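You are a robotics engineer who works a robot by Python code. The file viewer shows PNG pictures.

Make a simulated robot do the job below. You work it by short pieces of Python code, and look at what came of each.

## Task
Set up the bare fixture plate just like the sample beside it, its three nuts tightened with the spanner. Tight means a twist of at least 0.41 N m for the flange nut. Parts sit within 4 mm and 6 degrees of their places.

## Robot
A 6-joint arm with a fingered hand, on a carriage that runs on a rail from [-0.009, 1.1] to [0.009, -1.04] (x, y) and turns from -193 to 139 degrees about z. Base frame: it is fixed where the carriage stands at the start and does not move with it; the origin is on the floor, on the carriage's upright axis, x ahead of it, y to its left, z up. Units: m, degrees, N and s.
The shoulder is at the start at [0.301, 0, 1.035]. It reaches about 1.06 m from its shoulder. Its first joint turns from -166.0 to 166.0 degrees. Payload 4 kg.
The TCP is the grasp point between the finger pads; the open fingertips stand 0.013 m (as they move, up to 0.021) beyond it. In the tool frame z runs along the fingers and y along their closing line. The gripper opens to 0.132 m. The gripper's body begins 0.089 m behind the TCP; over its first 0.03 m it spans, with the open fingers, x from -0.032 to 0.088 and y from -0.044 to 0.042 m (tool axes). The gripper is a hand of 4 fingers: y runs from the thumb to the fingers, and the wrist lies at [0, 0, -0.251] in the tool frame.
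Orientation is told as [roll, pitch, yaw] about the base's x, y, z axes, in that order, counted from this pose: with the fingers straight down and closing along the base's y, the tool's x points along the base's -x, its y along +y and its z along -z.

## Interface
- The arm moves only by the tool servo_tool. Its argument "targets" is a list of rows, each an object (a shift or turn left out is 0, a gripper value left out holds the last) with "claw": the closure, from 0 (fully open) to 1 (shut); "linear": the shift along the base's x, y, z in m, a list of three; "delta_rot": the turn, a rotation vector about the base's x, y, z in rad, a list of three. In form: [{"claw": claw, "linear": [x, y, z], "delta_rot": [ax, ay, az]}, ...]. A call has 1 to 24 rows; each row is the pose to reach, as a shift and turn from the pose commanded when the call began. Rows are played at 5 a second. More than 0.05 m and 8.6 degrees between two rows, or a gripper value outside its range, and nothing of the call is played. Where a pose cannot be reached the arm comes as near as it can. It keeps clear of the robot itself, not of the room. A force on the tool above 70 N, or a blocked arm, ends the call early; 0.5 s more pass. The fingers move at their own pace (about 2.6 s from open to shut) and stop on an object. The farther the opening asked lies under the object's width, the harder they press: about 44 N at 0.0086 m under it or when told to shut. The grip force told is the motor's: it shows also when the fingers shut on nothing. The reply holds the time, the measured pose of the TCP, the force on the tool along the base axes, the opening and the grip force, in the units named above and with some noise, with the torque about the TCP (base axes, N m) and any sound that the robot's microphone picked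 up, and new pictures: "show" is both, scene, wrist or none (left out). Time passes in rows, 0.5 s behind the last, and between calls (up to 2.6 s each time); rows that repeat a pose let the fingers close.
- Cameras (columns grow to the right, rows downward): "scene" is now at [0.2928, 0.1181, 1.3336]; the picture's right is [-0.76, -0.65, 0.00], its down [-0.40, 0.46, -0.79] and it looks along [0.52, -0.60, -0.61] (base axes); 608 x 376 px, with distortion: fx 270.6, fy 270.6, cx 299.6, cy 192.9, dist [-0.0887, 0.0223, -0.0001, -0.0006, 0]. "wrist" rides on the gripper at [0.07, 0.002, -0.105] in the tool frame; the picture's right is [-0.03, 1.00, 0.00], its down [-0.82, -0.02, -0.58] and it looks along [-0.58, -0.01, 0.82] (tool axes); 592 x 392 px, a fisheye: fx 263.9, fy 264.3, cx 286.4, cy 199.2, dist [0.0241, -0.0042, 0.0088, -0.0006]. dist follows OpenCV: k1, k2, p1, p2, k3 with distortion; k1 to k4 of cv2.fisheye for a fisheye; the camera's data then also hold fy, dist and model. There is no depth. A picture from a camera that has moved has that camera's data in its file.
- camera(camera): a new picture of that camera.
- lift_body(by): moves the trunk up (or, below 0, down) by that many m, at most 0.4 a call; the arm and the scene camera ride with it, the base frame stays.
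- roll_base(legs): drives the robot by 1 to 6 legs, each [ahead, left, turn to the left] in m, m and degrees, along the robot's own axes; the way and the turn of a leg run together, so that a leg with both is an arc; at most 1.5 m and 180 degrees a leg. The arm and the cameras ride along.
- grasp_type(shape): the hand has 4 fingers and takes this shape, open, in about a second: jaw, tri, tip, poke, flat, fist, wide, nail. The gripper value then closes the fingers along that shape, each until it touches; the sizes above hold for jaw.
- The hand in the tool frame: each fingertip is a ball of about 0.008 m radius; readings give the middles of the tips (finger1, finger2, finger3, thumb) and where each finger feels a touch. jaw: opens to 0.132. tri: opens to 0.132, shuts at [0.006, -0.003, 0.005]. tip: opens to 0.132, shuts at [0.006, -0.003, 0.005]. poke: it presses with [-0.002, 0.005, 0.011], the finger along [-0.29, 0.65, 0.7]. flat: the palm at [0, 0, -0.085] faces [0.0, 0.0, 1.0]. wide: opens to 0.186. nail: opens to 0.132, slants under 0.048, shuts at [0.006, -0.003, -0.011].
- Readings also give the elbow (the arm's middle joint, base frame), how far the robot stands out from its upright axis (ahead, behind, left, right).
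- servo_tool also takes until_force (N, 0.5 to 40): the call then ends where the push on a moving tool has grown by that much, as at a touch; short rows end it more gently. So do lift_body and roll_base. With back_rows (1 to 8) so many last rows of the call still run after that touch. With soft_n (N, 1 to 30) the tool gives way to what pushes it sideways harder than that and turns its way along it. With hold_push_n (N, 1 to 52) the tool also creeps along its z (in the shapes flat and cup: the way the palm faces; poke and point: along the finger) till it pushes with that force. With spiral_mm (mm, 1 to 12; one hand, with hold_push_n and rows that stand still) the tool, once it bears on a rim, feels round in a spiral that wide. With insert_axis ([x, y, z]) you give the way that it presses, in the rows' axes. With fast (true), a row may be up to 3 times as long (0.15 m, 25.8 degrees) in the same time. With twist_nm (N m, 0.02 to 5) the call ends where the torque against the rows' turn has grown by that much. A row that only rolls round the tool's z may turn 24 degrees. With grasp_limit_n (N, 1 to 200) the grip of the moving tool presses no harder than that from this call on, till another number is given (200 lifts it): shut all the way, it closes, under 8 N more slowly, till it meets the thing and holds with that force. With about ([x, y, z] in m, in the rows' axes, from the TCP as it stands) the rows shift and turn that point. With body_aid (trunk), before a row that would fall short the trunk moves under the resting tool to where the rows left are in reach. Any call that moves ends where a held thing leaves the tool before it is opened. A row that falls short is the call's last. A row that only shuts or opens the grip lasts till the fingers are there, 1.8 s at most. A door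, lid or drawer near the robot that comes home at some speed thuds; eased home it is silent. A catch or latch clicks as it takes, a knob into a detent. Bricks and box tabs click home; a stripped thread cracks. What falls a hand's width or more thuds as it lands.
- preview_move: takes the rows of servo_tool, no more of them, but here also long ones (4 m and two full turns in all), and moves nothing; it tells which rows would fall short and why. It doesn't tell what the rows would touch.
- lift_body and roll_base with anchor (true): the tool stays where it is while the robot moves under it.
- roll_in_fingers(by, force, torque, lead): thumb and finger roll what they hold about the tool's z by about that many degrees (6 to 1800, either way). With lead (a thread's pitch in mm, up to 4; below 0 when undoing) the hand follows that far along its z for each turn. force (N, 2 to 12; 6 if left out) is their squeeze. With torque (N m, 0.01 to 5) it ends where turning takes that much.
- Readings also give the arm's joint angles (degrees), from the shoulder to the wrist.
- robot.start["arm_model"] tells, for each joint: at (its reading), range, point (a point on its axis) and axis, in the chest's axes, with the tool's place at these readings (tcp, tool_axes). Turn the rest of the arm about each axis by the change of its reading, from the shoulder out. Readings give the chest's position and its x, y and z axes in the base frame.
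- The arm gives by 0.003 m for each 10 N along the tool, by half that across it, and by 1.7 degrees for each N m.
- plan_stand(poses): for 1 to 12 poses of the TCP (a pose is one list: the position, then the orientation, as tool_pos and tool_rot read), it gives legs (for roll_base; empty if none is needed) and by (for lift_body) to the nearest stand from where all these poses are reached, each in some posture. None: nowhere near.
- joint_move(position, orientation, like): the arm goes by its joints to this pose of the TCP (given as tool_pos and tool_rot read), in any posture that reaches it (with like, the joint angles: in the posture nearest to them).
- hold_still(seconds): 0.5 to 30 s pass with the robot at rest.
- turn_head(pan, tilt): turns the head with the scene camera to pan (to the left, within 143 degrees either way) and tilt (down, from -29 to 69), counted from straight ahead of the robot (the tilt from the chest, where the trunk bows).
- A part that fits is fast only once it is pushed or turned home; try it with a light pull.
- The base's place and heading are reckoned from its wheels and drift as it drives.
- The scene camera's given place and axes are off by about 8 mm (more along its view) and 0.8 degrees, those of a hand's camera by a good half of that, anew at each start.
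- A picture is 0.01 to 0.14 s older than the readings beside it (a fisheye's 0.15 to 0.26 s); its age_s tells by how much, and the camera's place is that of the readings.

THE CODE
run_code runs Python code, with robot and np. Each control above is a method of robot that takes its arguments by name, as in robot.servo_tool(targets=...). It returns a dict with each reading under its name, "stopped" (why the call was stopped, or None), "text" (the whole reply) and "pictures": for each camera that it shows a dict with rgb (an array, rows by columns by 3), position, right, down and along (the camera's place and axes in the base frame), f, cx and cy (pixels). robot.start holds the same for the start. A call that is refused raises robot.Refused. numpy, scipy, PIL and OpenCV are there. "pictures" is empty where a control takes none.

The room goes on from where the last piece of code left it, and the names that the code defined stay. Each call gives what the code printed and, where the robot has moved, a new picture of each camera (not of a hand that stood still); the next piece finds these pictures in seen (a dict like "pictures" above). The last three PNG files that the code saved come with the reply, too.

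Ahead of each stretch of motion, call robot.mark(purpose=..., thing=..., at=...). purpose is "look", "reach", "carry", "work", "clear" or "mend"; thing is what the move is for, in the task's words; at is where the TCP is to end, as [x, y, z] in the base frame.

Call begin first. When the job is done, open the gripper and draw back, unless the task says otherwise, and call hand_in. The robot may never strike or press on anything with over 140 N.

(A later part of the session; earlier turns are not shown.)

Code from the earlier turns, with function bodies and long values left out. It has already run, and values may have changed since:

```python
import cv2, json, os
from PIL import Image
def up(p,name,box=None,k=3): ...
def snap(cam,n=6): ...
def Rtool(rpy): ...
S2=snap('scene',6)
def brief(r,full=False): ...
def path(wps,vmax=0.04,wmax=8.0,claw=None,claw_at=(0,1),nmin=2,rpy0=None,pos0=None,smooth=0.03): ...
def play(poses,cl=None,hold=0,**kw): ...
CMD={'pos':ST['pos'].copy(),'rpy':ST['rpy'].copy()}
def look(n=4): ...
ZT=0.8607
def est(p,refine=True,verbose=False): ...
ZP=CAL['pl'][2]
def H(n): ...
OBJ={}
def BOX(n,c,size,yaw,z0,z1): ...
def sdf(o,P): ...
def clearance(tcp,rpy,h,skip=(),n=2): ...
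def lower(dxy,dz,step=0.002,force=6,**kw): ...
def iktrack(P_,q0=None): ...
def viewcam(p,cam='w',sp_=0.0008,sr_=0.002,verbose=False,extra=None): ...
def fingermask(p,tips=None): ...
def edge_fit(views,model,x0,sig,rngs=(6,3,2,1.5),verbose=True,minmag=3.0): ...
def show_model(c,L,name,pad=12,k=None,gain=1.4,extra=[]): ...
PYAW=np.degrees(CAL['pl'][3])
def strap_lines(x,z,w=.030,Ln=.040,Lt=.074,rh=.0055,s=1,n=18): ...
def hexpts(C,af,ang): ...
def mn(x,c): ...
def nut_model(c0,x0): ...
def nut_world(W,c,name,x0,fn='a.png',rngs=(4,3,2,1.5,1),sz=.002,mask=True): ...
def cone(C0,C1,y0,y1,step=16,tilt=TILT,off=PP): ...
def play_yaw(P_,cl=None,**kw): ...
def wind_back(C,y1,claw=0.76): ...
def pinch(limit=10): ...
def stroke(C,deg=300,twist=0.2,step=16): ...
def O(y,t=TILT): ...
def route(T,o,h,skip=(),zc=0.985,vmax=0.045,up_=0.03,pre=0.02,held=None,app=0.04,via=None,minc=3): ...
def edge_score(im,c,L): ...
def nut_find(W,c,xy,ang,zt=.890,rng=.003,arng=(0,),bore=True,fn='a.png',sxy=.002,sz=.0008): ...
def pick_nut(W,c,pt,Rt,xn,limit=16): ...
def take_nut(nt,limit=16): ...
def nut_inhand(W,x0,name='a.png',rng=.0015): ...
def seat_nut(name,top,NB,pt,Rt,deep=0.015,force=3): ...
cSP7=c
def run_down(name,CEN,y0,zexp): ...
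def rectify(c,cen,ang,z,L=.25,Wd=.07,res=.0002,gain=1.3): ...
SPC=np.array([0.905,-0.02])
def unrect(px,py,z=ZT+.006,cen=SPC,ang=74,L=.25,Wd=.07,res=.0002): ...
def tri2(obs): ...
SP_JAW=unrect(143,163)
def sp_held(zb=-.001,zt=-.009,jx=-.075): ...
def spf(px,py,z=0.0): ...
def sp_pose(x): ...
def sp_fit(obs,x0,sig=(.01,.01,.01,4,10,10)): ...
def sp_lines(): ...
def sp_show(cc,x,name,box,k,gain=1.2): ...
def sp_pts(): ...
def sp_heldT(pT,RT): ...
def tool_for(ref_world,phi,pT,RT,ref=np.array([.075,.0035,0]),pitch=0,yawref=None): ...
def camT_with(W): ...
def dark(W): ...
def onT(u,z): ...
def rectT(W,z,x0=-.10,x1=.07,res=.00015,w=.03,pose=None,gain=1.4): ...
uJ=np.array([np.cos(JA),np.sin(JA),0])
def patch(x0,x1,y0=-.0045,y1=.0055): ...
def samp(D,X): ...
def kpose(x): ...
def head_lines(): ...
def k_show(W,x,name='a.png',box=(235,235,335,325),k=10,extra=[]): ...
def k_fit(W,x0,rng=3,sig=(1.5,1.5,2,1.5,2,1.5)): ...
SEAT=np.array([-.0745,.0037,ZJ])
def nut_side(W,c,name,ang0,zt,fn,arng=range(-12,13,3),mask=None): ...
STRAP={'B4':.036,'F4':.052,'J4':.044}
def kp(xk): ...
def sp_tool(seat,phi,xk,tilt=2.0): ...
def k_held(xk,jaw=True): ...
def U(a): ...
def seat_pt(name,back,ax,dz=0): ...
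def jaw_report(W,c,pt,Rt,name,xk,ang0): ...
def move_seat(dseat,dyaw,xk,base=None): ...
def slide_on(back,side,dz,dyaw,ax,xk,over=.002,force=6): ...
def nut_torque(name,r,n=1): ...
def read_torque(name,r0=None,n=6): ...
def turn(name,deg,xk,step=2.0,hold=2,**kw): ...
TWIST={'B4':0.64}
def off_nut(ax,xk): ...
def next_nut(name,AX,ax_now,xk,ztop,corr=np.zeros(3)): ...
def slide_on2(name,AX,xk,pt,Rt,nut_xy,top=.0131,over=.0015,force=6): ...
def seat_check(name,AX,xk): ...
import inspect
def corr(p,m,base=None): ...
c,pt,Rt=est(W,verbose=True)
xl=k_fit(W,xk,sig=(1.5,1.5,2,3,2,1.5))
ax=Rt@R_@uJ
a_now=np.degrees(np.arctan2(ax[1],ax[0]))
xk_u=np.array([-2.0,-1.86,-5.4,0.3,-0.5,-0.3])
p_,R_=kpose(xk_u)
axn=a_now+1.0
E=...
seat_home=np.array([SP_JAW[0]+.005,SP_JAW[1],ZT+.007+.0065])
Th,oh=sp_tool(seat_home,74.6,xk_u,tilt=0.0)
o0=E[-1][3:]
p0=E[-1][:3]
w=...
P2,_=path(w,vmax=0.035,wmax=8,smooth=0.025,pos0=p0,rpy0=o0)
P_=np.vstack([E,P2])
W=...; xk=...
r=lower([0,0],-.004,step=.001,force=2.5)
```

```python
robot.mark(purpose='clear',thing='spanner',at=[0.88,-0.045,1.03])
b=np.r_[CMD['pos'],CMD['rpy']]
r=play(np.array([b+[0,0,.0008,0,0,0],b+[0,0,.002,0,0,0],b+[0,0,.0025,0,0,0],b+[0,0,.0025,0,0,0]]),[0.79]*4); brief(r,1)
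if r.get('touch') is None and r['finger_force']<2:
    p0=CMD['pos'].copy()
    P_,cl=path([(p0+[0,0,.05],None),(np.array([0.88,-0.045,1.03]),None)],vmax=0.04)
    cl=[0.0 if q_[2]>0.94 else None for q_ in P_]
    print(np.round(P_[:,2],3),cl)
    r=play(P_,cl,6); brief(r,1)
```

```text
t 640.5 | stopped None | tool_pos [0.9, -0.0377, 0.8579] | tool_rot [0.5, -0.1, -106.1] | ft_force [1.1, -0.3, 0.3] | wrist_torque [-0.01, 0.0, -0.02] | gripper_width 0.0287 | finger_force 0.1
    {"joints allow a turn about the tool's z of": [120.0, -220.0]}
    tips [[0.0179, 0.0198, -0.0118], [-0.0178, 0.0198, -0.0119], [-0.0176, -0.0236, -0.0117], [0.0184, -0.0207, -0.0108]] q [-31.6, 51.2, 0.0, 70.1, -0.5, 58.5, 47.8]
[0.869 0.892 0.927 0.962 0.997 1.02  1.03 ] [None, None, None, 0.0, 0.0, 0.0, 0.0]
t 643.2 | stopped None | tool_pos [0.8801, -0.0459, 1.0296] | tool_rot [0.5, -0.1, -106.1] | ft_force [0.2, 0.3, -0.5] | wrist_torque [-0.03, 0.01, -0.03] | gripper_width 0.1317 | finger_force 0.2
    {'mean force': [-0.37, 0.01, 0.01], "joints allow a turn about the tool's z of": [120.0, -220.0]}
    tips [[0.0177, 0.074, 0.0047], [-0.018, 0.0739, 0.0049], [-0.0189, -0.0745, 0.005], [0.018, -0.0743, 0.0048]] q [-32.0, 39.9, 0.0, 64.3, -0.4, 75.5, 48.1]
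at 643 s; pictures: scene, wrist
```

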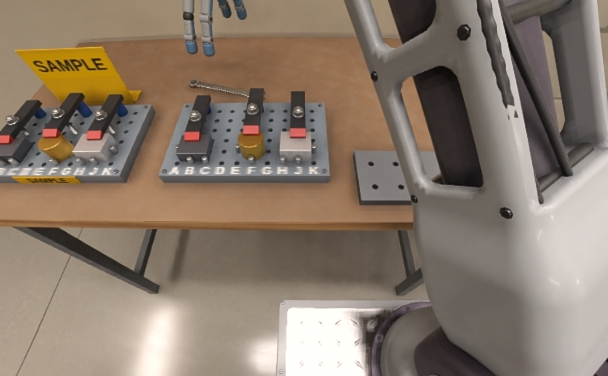

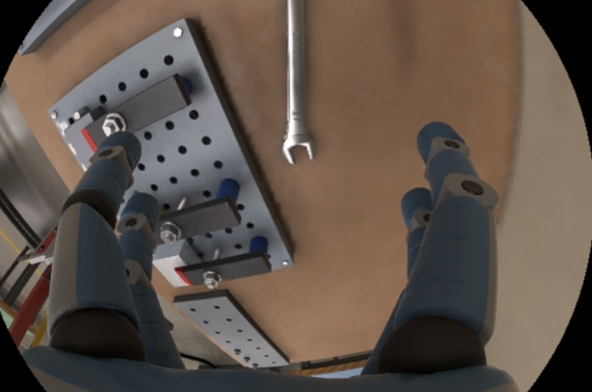

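```python
S=snap('scene',14); W=look(12)
up(S,'a.png',(150,70,340,195),6)
up(S,'b.png',(0,80,165,195),6)
up(W,'c.png',(40,10,330,310),4)
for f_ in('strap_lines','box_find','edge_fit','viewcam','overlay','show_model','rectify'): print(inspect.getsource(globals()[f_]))
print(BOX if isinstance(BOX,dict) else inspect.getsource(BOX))
print({k:OBJ[k] for k in('dark','alu','brass','strapB4','strapF4','strapJ4')})
```

```text
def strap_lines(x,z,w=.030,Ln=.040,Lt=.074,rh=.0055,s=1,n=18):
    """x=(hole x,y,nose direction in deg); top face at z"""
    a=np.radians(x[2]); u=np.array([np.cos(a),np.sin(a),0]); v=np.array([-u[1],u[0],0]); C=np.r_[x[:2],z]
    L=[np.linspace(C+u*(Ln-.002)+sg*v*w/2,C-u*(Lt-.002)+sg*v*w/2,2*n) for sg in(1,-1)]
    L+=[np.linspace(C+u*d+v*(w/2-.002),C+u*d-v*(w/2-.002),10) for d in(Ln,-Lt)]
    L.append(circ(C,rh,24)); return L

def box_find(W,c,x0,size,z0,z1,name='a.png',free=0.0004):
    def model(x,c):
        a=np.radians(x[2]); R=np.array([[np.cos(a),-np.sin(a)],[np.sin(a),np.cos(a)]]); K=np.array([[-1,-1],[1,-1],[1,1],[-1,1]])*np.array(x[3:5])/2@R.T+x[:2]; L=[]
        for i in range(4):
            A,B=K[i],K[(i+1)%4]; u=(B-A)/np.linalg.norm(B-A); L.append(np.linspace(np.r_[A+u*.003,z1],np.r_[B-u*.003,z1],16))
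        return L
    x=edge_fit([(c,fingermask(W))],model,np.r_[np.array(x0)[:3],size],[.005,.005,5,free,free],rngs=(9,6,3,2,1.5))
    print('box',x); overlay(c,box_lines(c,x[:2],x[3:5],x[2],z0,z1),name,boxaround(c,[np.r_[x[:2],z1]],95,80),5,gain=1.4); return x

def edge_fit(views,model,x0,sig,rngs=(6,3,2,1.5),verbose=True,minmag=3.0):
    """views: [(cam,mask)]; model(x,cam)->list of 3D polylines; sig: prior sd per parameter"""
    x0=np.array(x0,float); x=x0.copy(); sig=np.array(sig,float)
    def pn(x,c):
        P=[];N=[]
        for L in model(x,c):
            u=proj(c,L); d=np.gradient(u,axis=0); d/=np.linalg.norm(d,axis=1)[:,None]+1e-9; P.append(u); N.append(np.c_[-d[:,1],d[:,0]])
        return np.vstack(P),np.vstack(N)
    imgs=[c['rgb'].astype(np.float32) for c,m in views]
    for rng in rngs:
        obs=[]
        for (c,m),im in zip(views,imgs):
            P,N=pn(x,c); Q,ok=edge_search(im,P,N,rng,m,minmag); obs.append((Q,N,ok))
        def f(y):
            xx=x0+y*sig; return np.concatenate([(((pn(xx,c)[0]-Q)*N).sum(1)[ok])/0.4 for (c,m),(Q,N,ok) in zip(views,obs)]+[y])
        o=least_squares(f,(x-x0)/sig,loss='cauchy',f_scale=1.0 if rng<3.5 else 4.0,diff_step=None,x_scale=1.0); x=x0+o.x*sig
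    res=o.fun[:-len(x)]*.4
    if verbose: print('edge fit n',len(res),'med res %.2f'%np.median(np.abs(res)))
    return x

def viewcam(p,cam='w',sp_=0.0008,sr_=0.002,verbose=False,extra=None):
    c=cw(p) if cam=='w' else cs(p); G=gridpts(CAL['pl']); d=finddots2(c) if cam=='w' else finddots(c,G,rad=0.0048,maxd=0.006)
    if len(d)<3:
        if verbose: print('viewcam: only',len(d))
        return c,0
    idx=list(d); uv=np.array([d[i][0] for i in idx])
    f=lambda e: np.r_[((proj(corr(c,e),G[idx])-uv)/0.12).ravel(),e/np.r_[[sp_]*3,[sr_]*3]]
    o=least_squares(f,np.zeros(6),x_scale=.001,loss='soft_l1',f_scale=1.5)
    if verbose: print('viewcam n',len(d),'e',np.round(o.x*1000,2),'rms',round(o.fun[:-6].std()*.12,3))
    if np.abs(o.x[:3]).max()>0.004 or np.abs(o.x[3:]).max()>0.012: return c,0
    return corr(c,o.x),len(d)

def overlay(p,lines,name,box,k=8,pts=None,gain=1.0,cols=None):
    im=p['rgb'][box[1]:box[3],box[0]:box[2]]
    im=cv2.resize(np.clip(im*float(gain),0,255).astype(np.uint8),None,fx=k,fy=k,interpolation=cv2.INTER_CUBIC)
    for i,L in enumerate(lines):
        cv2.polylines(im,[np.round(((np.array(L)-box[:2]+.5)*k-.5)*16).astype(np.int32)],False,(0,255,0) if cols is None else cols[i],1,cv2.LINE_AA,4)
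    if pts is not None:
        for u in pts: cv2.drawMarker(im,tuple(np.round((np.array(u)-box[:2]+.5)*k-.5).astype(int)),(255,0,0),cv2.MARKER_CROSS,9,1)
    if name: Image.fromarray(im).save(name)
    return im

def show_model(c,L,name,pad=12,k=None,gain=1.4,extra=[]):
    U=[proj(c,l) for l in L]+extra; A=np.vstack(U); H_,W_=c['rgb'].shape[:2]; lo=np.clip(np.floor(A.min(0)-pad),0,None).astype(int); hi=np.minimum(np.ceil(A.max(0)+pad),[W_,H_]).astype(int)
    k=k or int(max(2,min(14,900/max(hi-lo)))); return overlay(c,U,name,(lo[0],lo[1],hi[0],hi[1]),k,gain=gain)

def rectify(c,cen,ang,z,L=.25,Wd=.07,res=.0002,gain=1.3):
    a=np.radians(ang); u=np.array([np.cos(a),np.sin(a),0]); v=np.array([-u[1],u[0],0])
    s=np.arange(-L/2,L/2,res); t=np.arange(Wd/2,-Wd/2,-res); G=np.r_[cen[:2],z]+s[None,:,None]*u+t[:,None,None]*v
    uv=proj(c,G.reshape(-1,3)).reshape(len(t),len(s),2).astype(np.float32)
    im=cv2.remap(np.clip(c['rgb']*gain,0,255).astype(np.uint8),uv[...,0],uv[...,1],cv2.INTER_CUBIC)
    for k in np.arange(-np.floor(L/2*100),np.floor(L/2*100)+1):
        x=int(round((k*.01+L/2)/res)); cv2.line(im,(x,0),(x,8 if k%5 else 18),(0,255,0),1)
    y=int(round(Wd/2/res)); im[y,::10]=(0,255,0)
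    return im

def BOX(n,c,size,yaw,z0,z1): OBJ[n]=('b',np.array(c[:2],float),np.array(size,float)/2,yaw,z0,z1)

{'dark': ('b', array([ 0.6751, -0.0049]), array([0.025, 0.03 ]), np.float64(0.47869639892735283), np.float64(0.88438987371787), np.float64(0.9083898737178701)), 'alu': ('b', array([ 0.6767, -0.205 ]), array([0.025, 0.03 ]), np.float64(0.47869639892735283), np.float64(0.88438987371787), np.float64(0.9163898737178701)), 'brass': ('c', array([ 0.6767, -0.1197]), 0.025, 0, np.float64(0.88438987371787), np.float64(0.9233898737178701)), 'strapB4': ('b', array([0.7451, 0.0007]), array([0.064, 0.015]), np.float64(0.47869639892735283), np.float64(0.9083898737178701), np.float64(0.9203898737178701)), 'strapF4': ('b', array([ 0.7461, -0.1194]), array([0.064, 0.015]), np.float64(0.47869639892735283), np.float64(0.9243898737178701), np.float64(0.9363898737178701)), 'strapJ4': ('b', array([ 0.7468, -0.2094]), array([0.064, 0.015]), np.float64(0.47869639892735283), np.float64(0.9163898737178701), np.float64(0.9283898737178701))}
at 643 s; pictures: a.png, b.png, c.png
```

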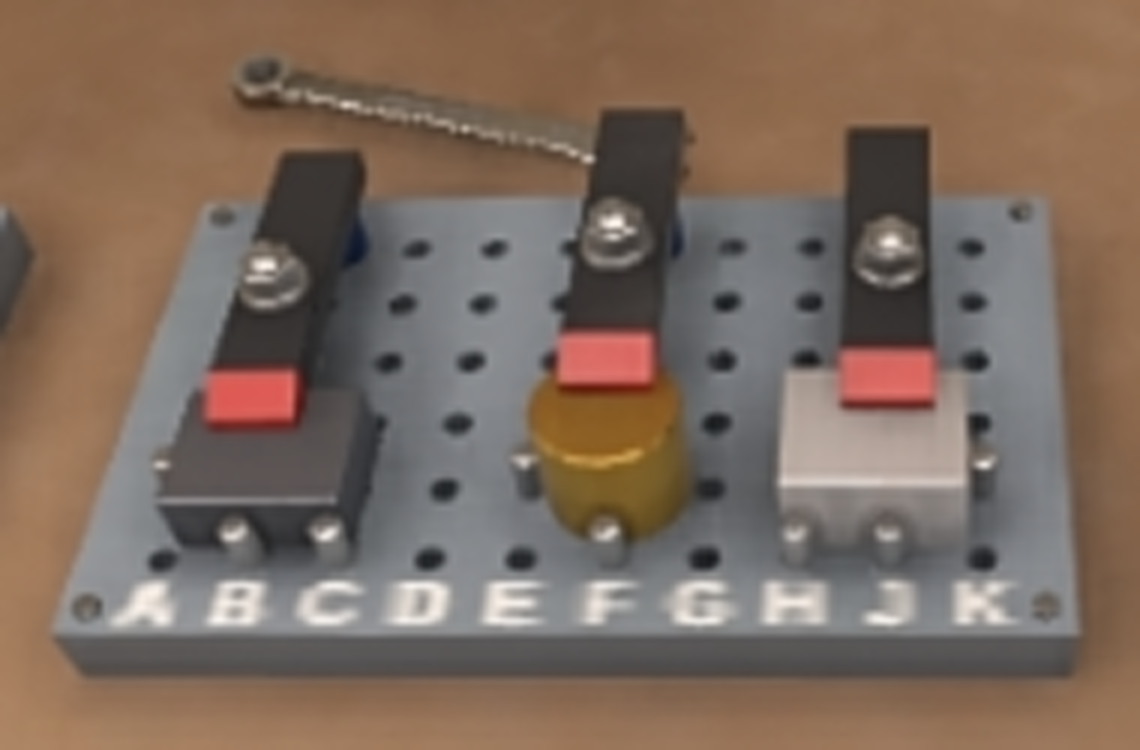

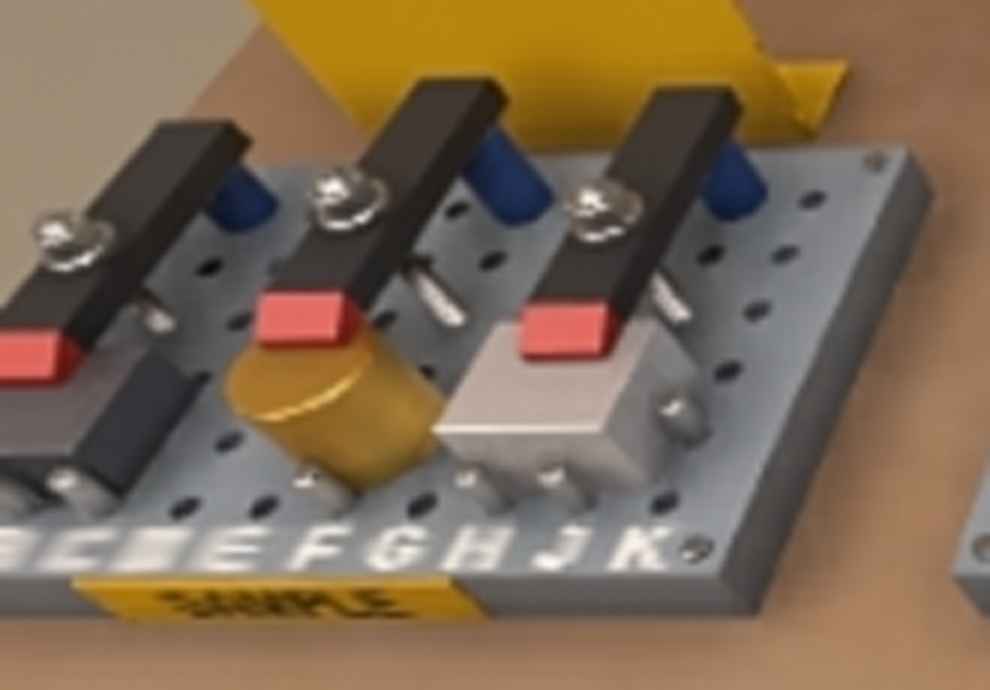

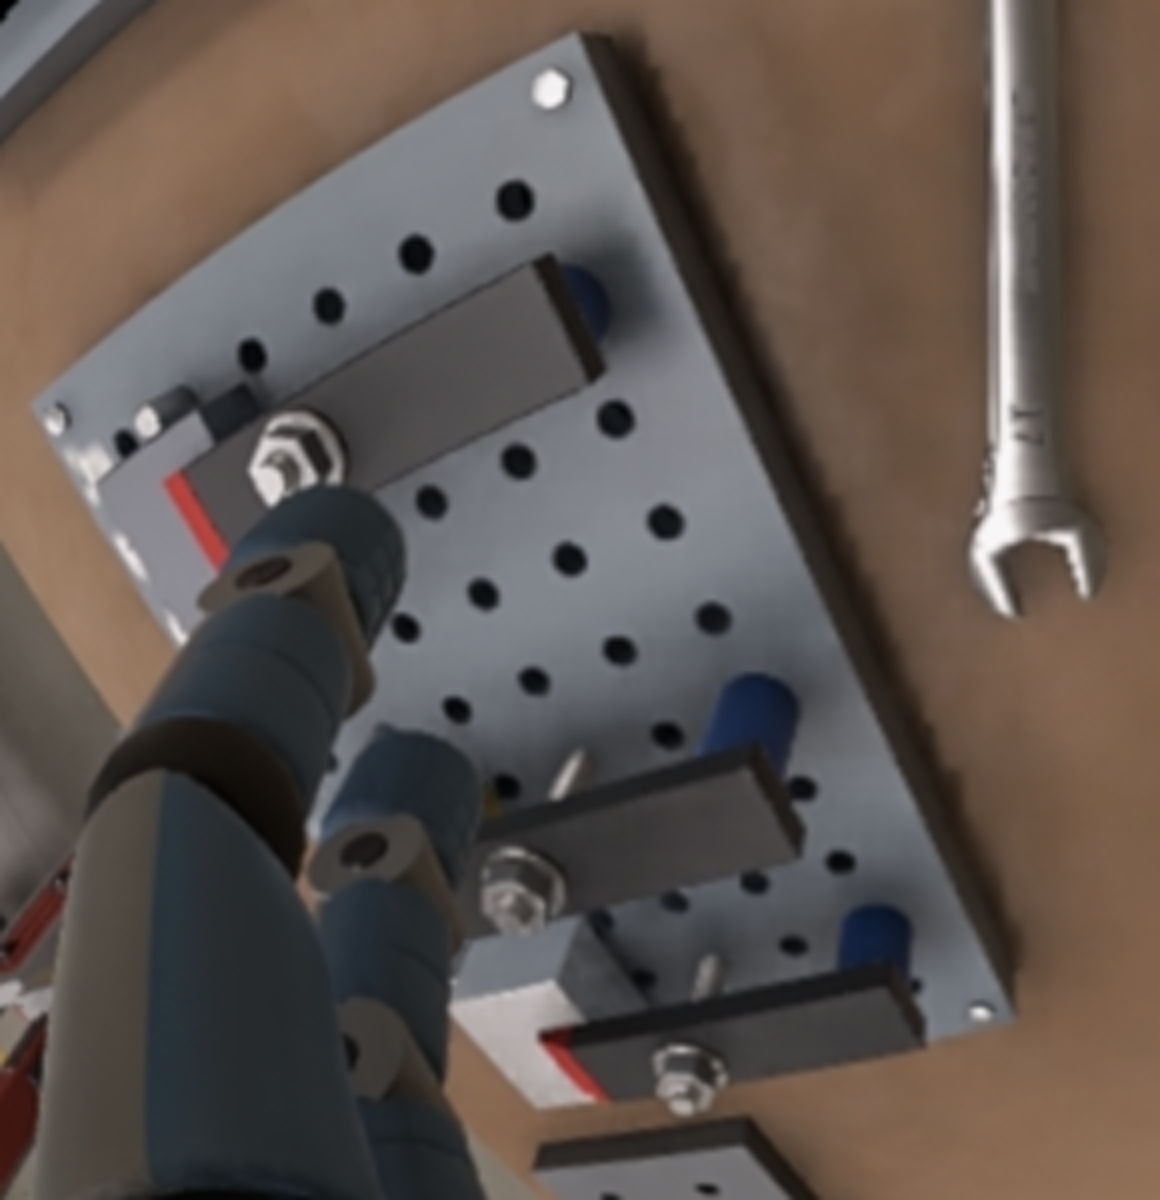

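```python
cS,nS=viewcam(S,'s',verbose=True); cW,pt,Rt=est(W,verbose=True)
LL=[]
for nm in('B4','F4','J4'):
    z=ZP+STRAP[nm]
    m=lambda x,c,z=z: [l for i,l in enumerate(strap_lines(x,z,Ln=.054)) if i<4]
    x=edge_fit([(cS,None),(cW,fingermask(W))],m,[H(nm)[0],H(nm)[1],180+PYAW],[.002,.002,4],rngs=(3,2,1.5))
    print(nm,'strap off mm',np.round((x[:2]-H(nm)[:2])*1000,1),'angle to plate',round(x[2]-180-PYAW,1)); LL+=m(x,None)
def boxm(x,size,z):
    a=np.radians(x[2]); R=np.array([[np.cos(a),-np.sin(a)],[np.sin(a),np.cos(a)]]); K=np.array([[-1,-1],[1,-1],[1,1],[-1,1]])*np.array(size)/2@R.T+x[:2]; L=[]
    for i in (0,2,3):
        A,B=K[i],K[(i+1)%4]; u=(B-A)/np.linalg.norm(B-A); L.append(np.linspace(np.r_[A+u*.003,z],np.r_[B-u*.003,z],16))
    return L
for nm in('dark','alu'):
    o=OBJ[nm]; m=lambda x,c,o=o: boxm(x,o[2]*2,o[5])
    x=edge_fit([(cS,None)],m,[o[1][0],o[1][1],PYAW],[.003,.003,4],rngs=(2.5,2,1.5)); print(nm,'off mm',np.round((x[:2]-o[1])*1000,1),'angle',round(x[2]-PYAW,1)); LL+=m(x,None)
o=OBJ['brass']; m=lambda x,c: [np.r_[x[:2],o[5]]+.025*np.c_[np.cos(t_),np.sin(t_),0*t_] for t_ in[np.radians(np.linspace(55,305,40))]]
x=edge_fit([(cS,None)],m,o[1],[.003,.003],rngs=(2.5,2,1.5)); print('brass off mm',np.round((x-o[1])*1000,1)); LL+=m(x,None)
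show_model(cS,LL,'a.png',pad=14,k=7,gain=1.1)
im=np.vstack([rectify(cSP7,SPC,74,ZT+.006),rectify(cW,SPC,74,ZT+.006)]); Image.fromarray(im).save('b.png')
Image.fromarray(np.vstack([robot.start['pictures']['scene']['rgb'],S2['rgb'],S['rgb']])).save('c.png')
```

```text
viewcam n 17 e [-0.01 -0.2   0.1  -0.12  0.66  0.39] rms 0.119
viewcam n 20 e [-0.    0.21  0.21  0.51  1.55  1.74] rms 0.074
edge fit n 136 med res 0.23
B4 strap off mm [-0.1 -0.8] angle to plate 0.6
edge fit n 146 med res 0.20
F4 strap off mm [-0.4 -1.1] angle to plate -0.2
edge fit n 166 med res 0.15
J4 strap off mm [-0.7  1.1] angle to plate 0.1
edge fit n 48 med res 0.03
dark off mm [-1.5 -0.1] angle -0.5
edge fit n 48 med res 0.23
alu off mm [-1.8 -0.2] angle -0.2
edge fit n 40 med res 0.15
brass off mm [-0.8 -0.8]
at 643 s; pictures: a.png, b.png, c.png
```

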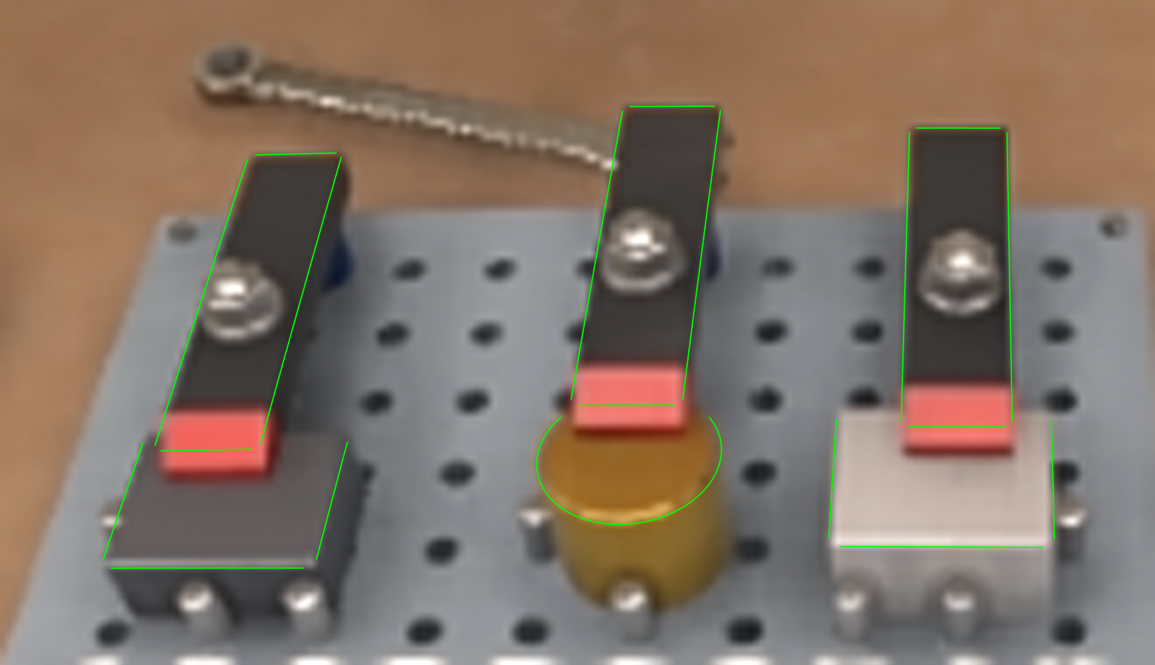

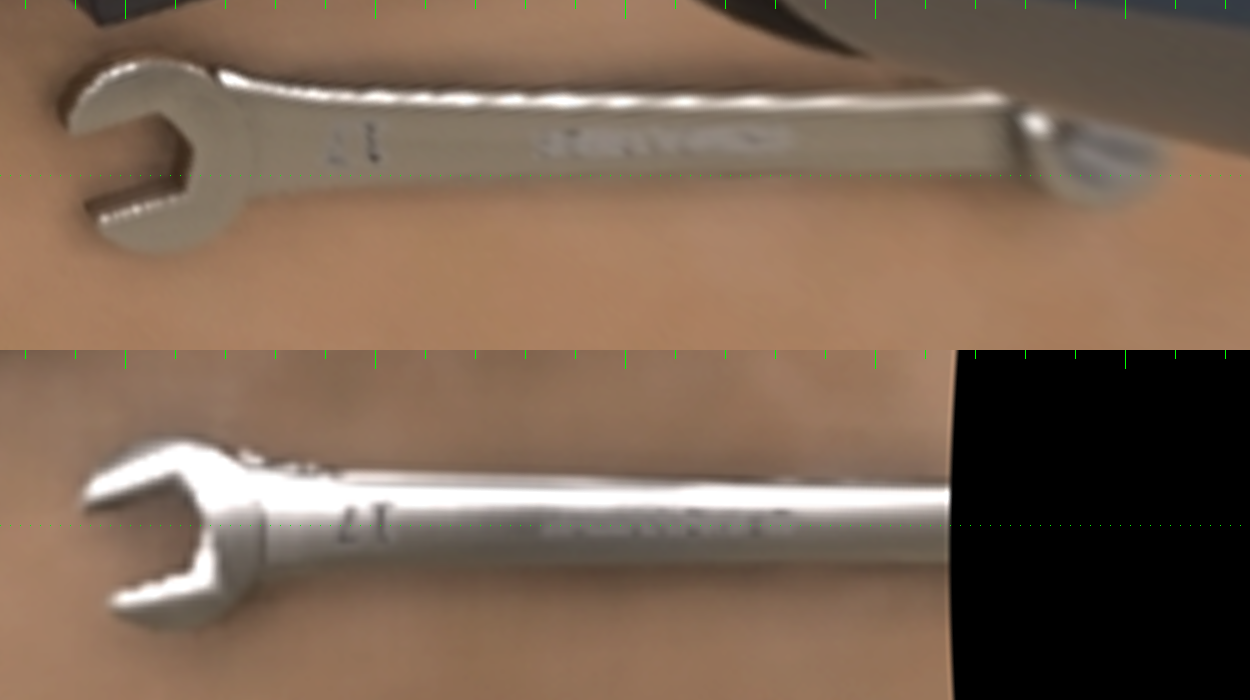

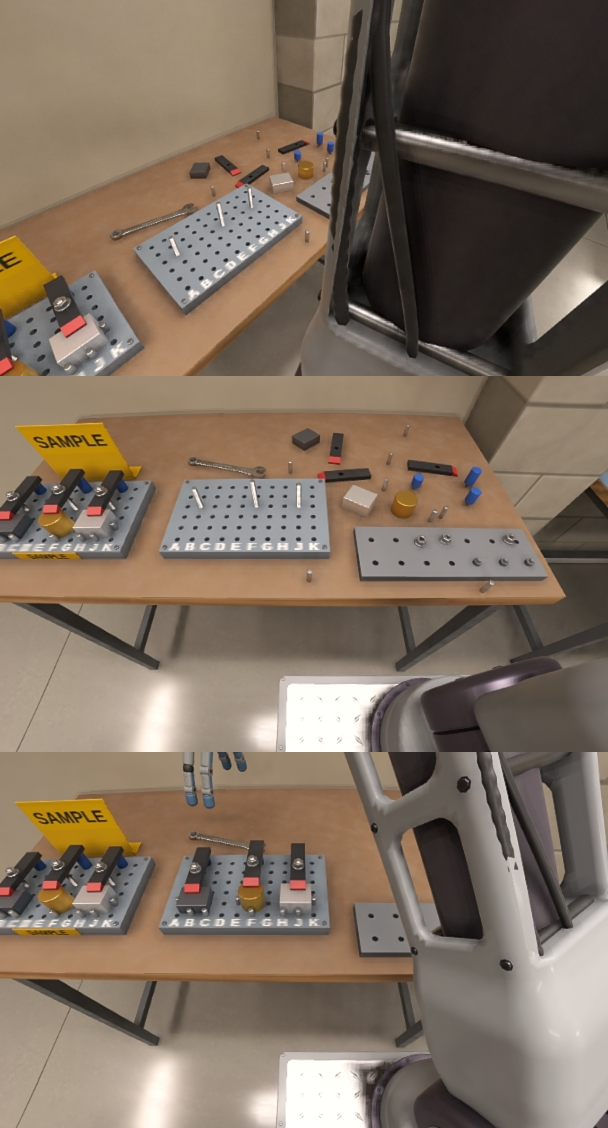

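```python
a_=cv2.resize(S2['rgb'][145:210,405:555],None,fx=7,fy=7,interpolation=cv2.INTER_CUBIC); Image.fromarray(a_).save('a.png')
p0_=robot.start['pictures']['scene']; up(p0_,'b.png',(0,265,145,376),7)
up(W,'c.png',(165,280,300,375),7)
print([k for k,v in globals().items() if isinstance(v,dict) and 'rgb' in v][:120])
```

```text
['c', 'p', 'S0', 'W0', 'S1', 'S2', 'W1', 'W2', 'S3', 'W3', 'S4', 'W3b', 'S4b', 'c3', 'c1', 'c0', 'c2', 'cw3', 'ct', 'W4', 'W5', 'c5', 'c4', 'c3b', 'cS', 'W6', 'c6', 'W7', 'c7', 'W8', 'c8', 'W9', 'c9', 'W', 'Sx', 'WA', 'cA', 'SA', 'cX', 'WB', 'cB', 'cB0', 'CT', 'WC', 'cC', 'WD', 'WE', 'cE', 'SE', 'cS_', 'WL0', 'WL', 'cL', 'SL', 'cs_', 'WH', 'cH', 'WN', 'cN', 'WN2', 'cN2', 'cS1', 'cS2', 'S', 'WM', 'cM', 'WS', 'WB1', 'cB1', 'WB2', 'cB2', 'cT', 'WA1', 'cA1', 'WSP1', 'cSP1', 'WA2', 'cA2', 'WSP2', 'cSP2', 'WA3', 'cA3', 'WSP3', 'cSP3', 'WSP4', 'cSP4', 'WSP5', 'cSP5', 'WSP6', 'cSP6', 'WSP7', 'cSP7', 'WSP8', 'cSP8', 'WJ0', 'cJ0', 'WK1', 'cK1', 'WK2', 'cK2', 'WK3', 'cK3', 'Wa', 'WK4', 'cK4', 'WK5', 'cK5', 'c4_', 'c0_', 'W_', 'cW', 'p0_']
at 643 s; pictures: a.png, b.png, c.png
```

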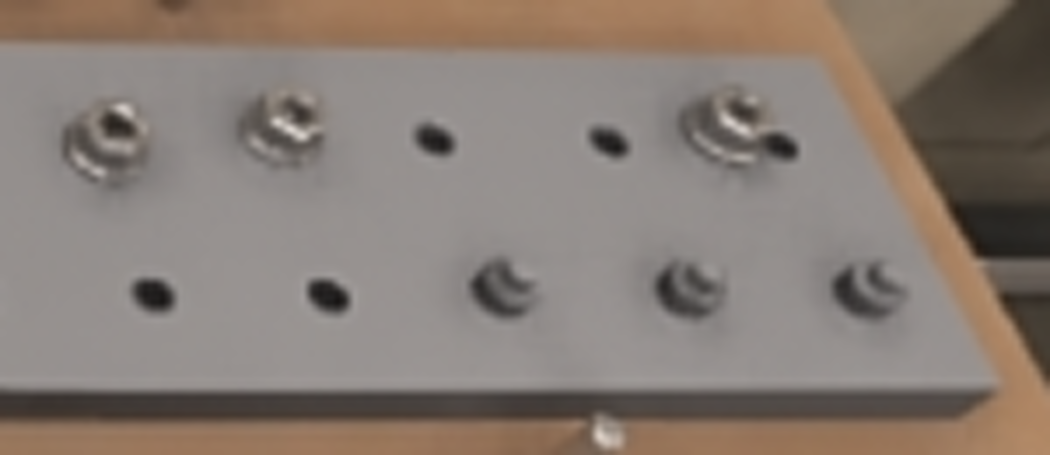

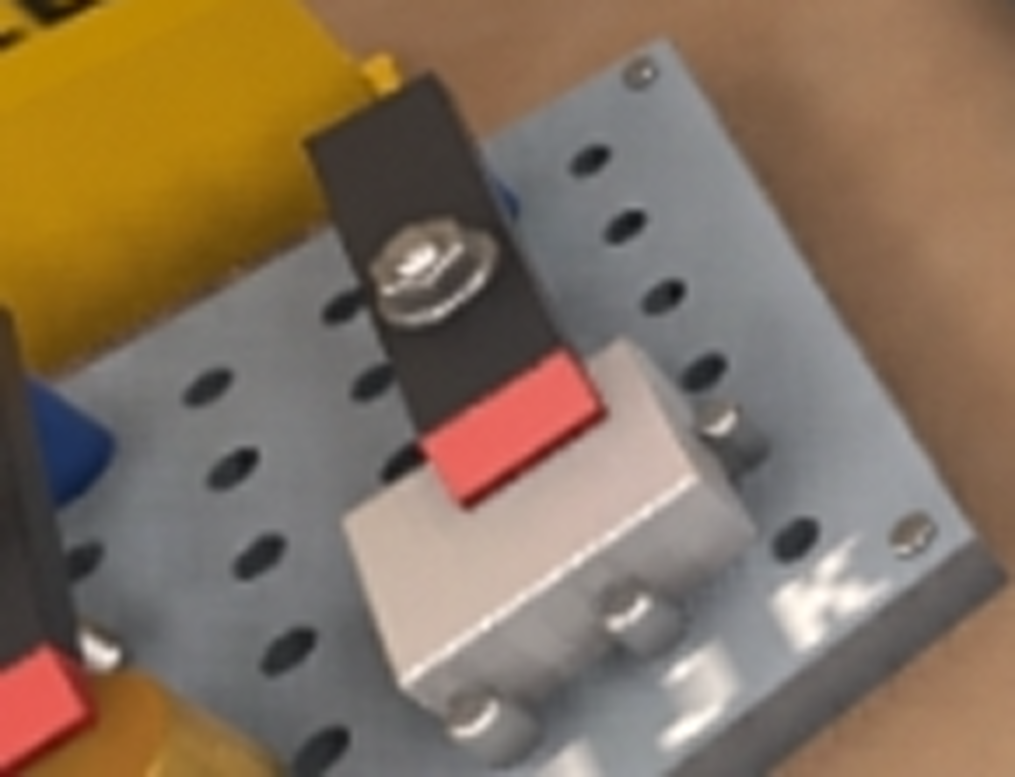

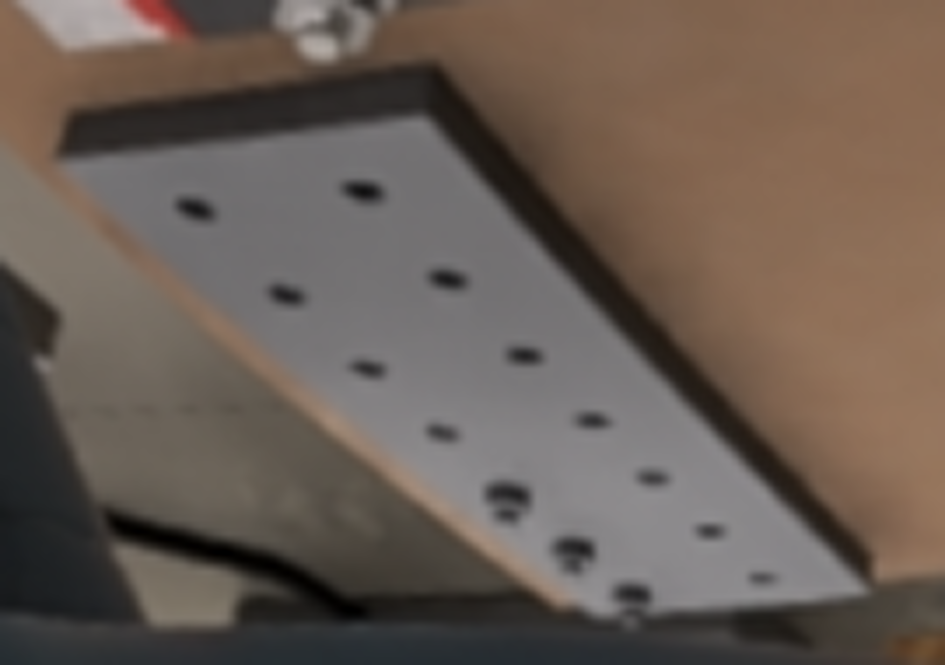

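Request:
hand_in()

```text
Handed in.
```

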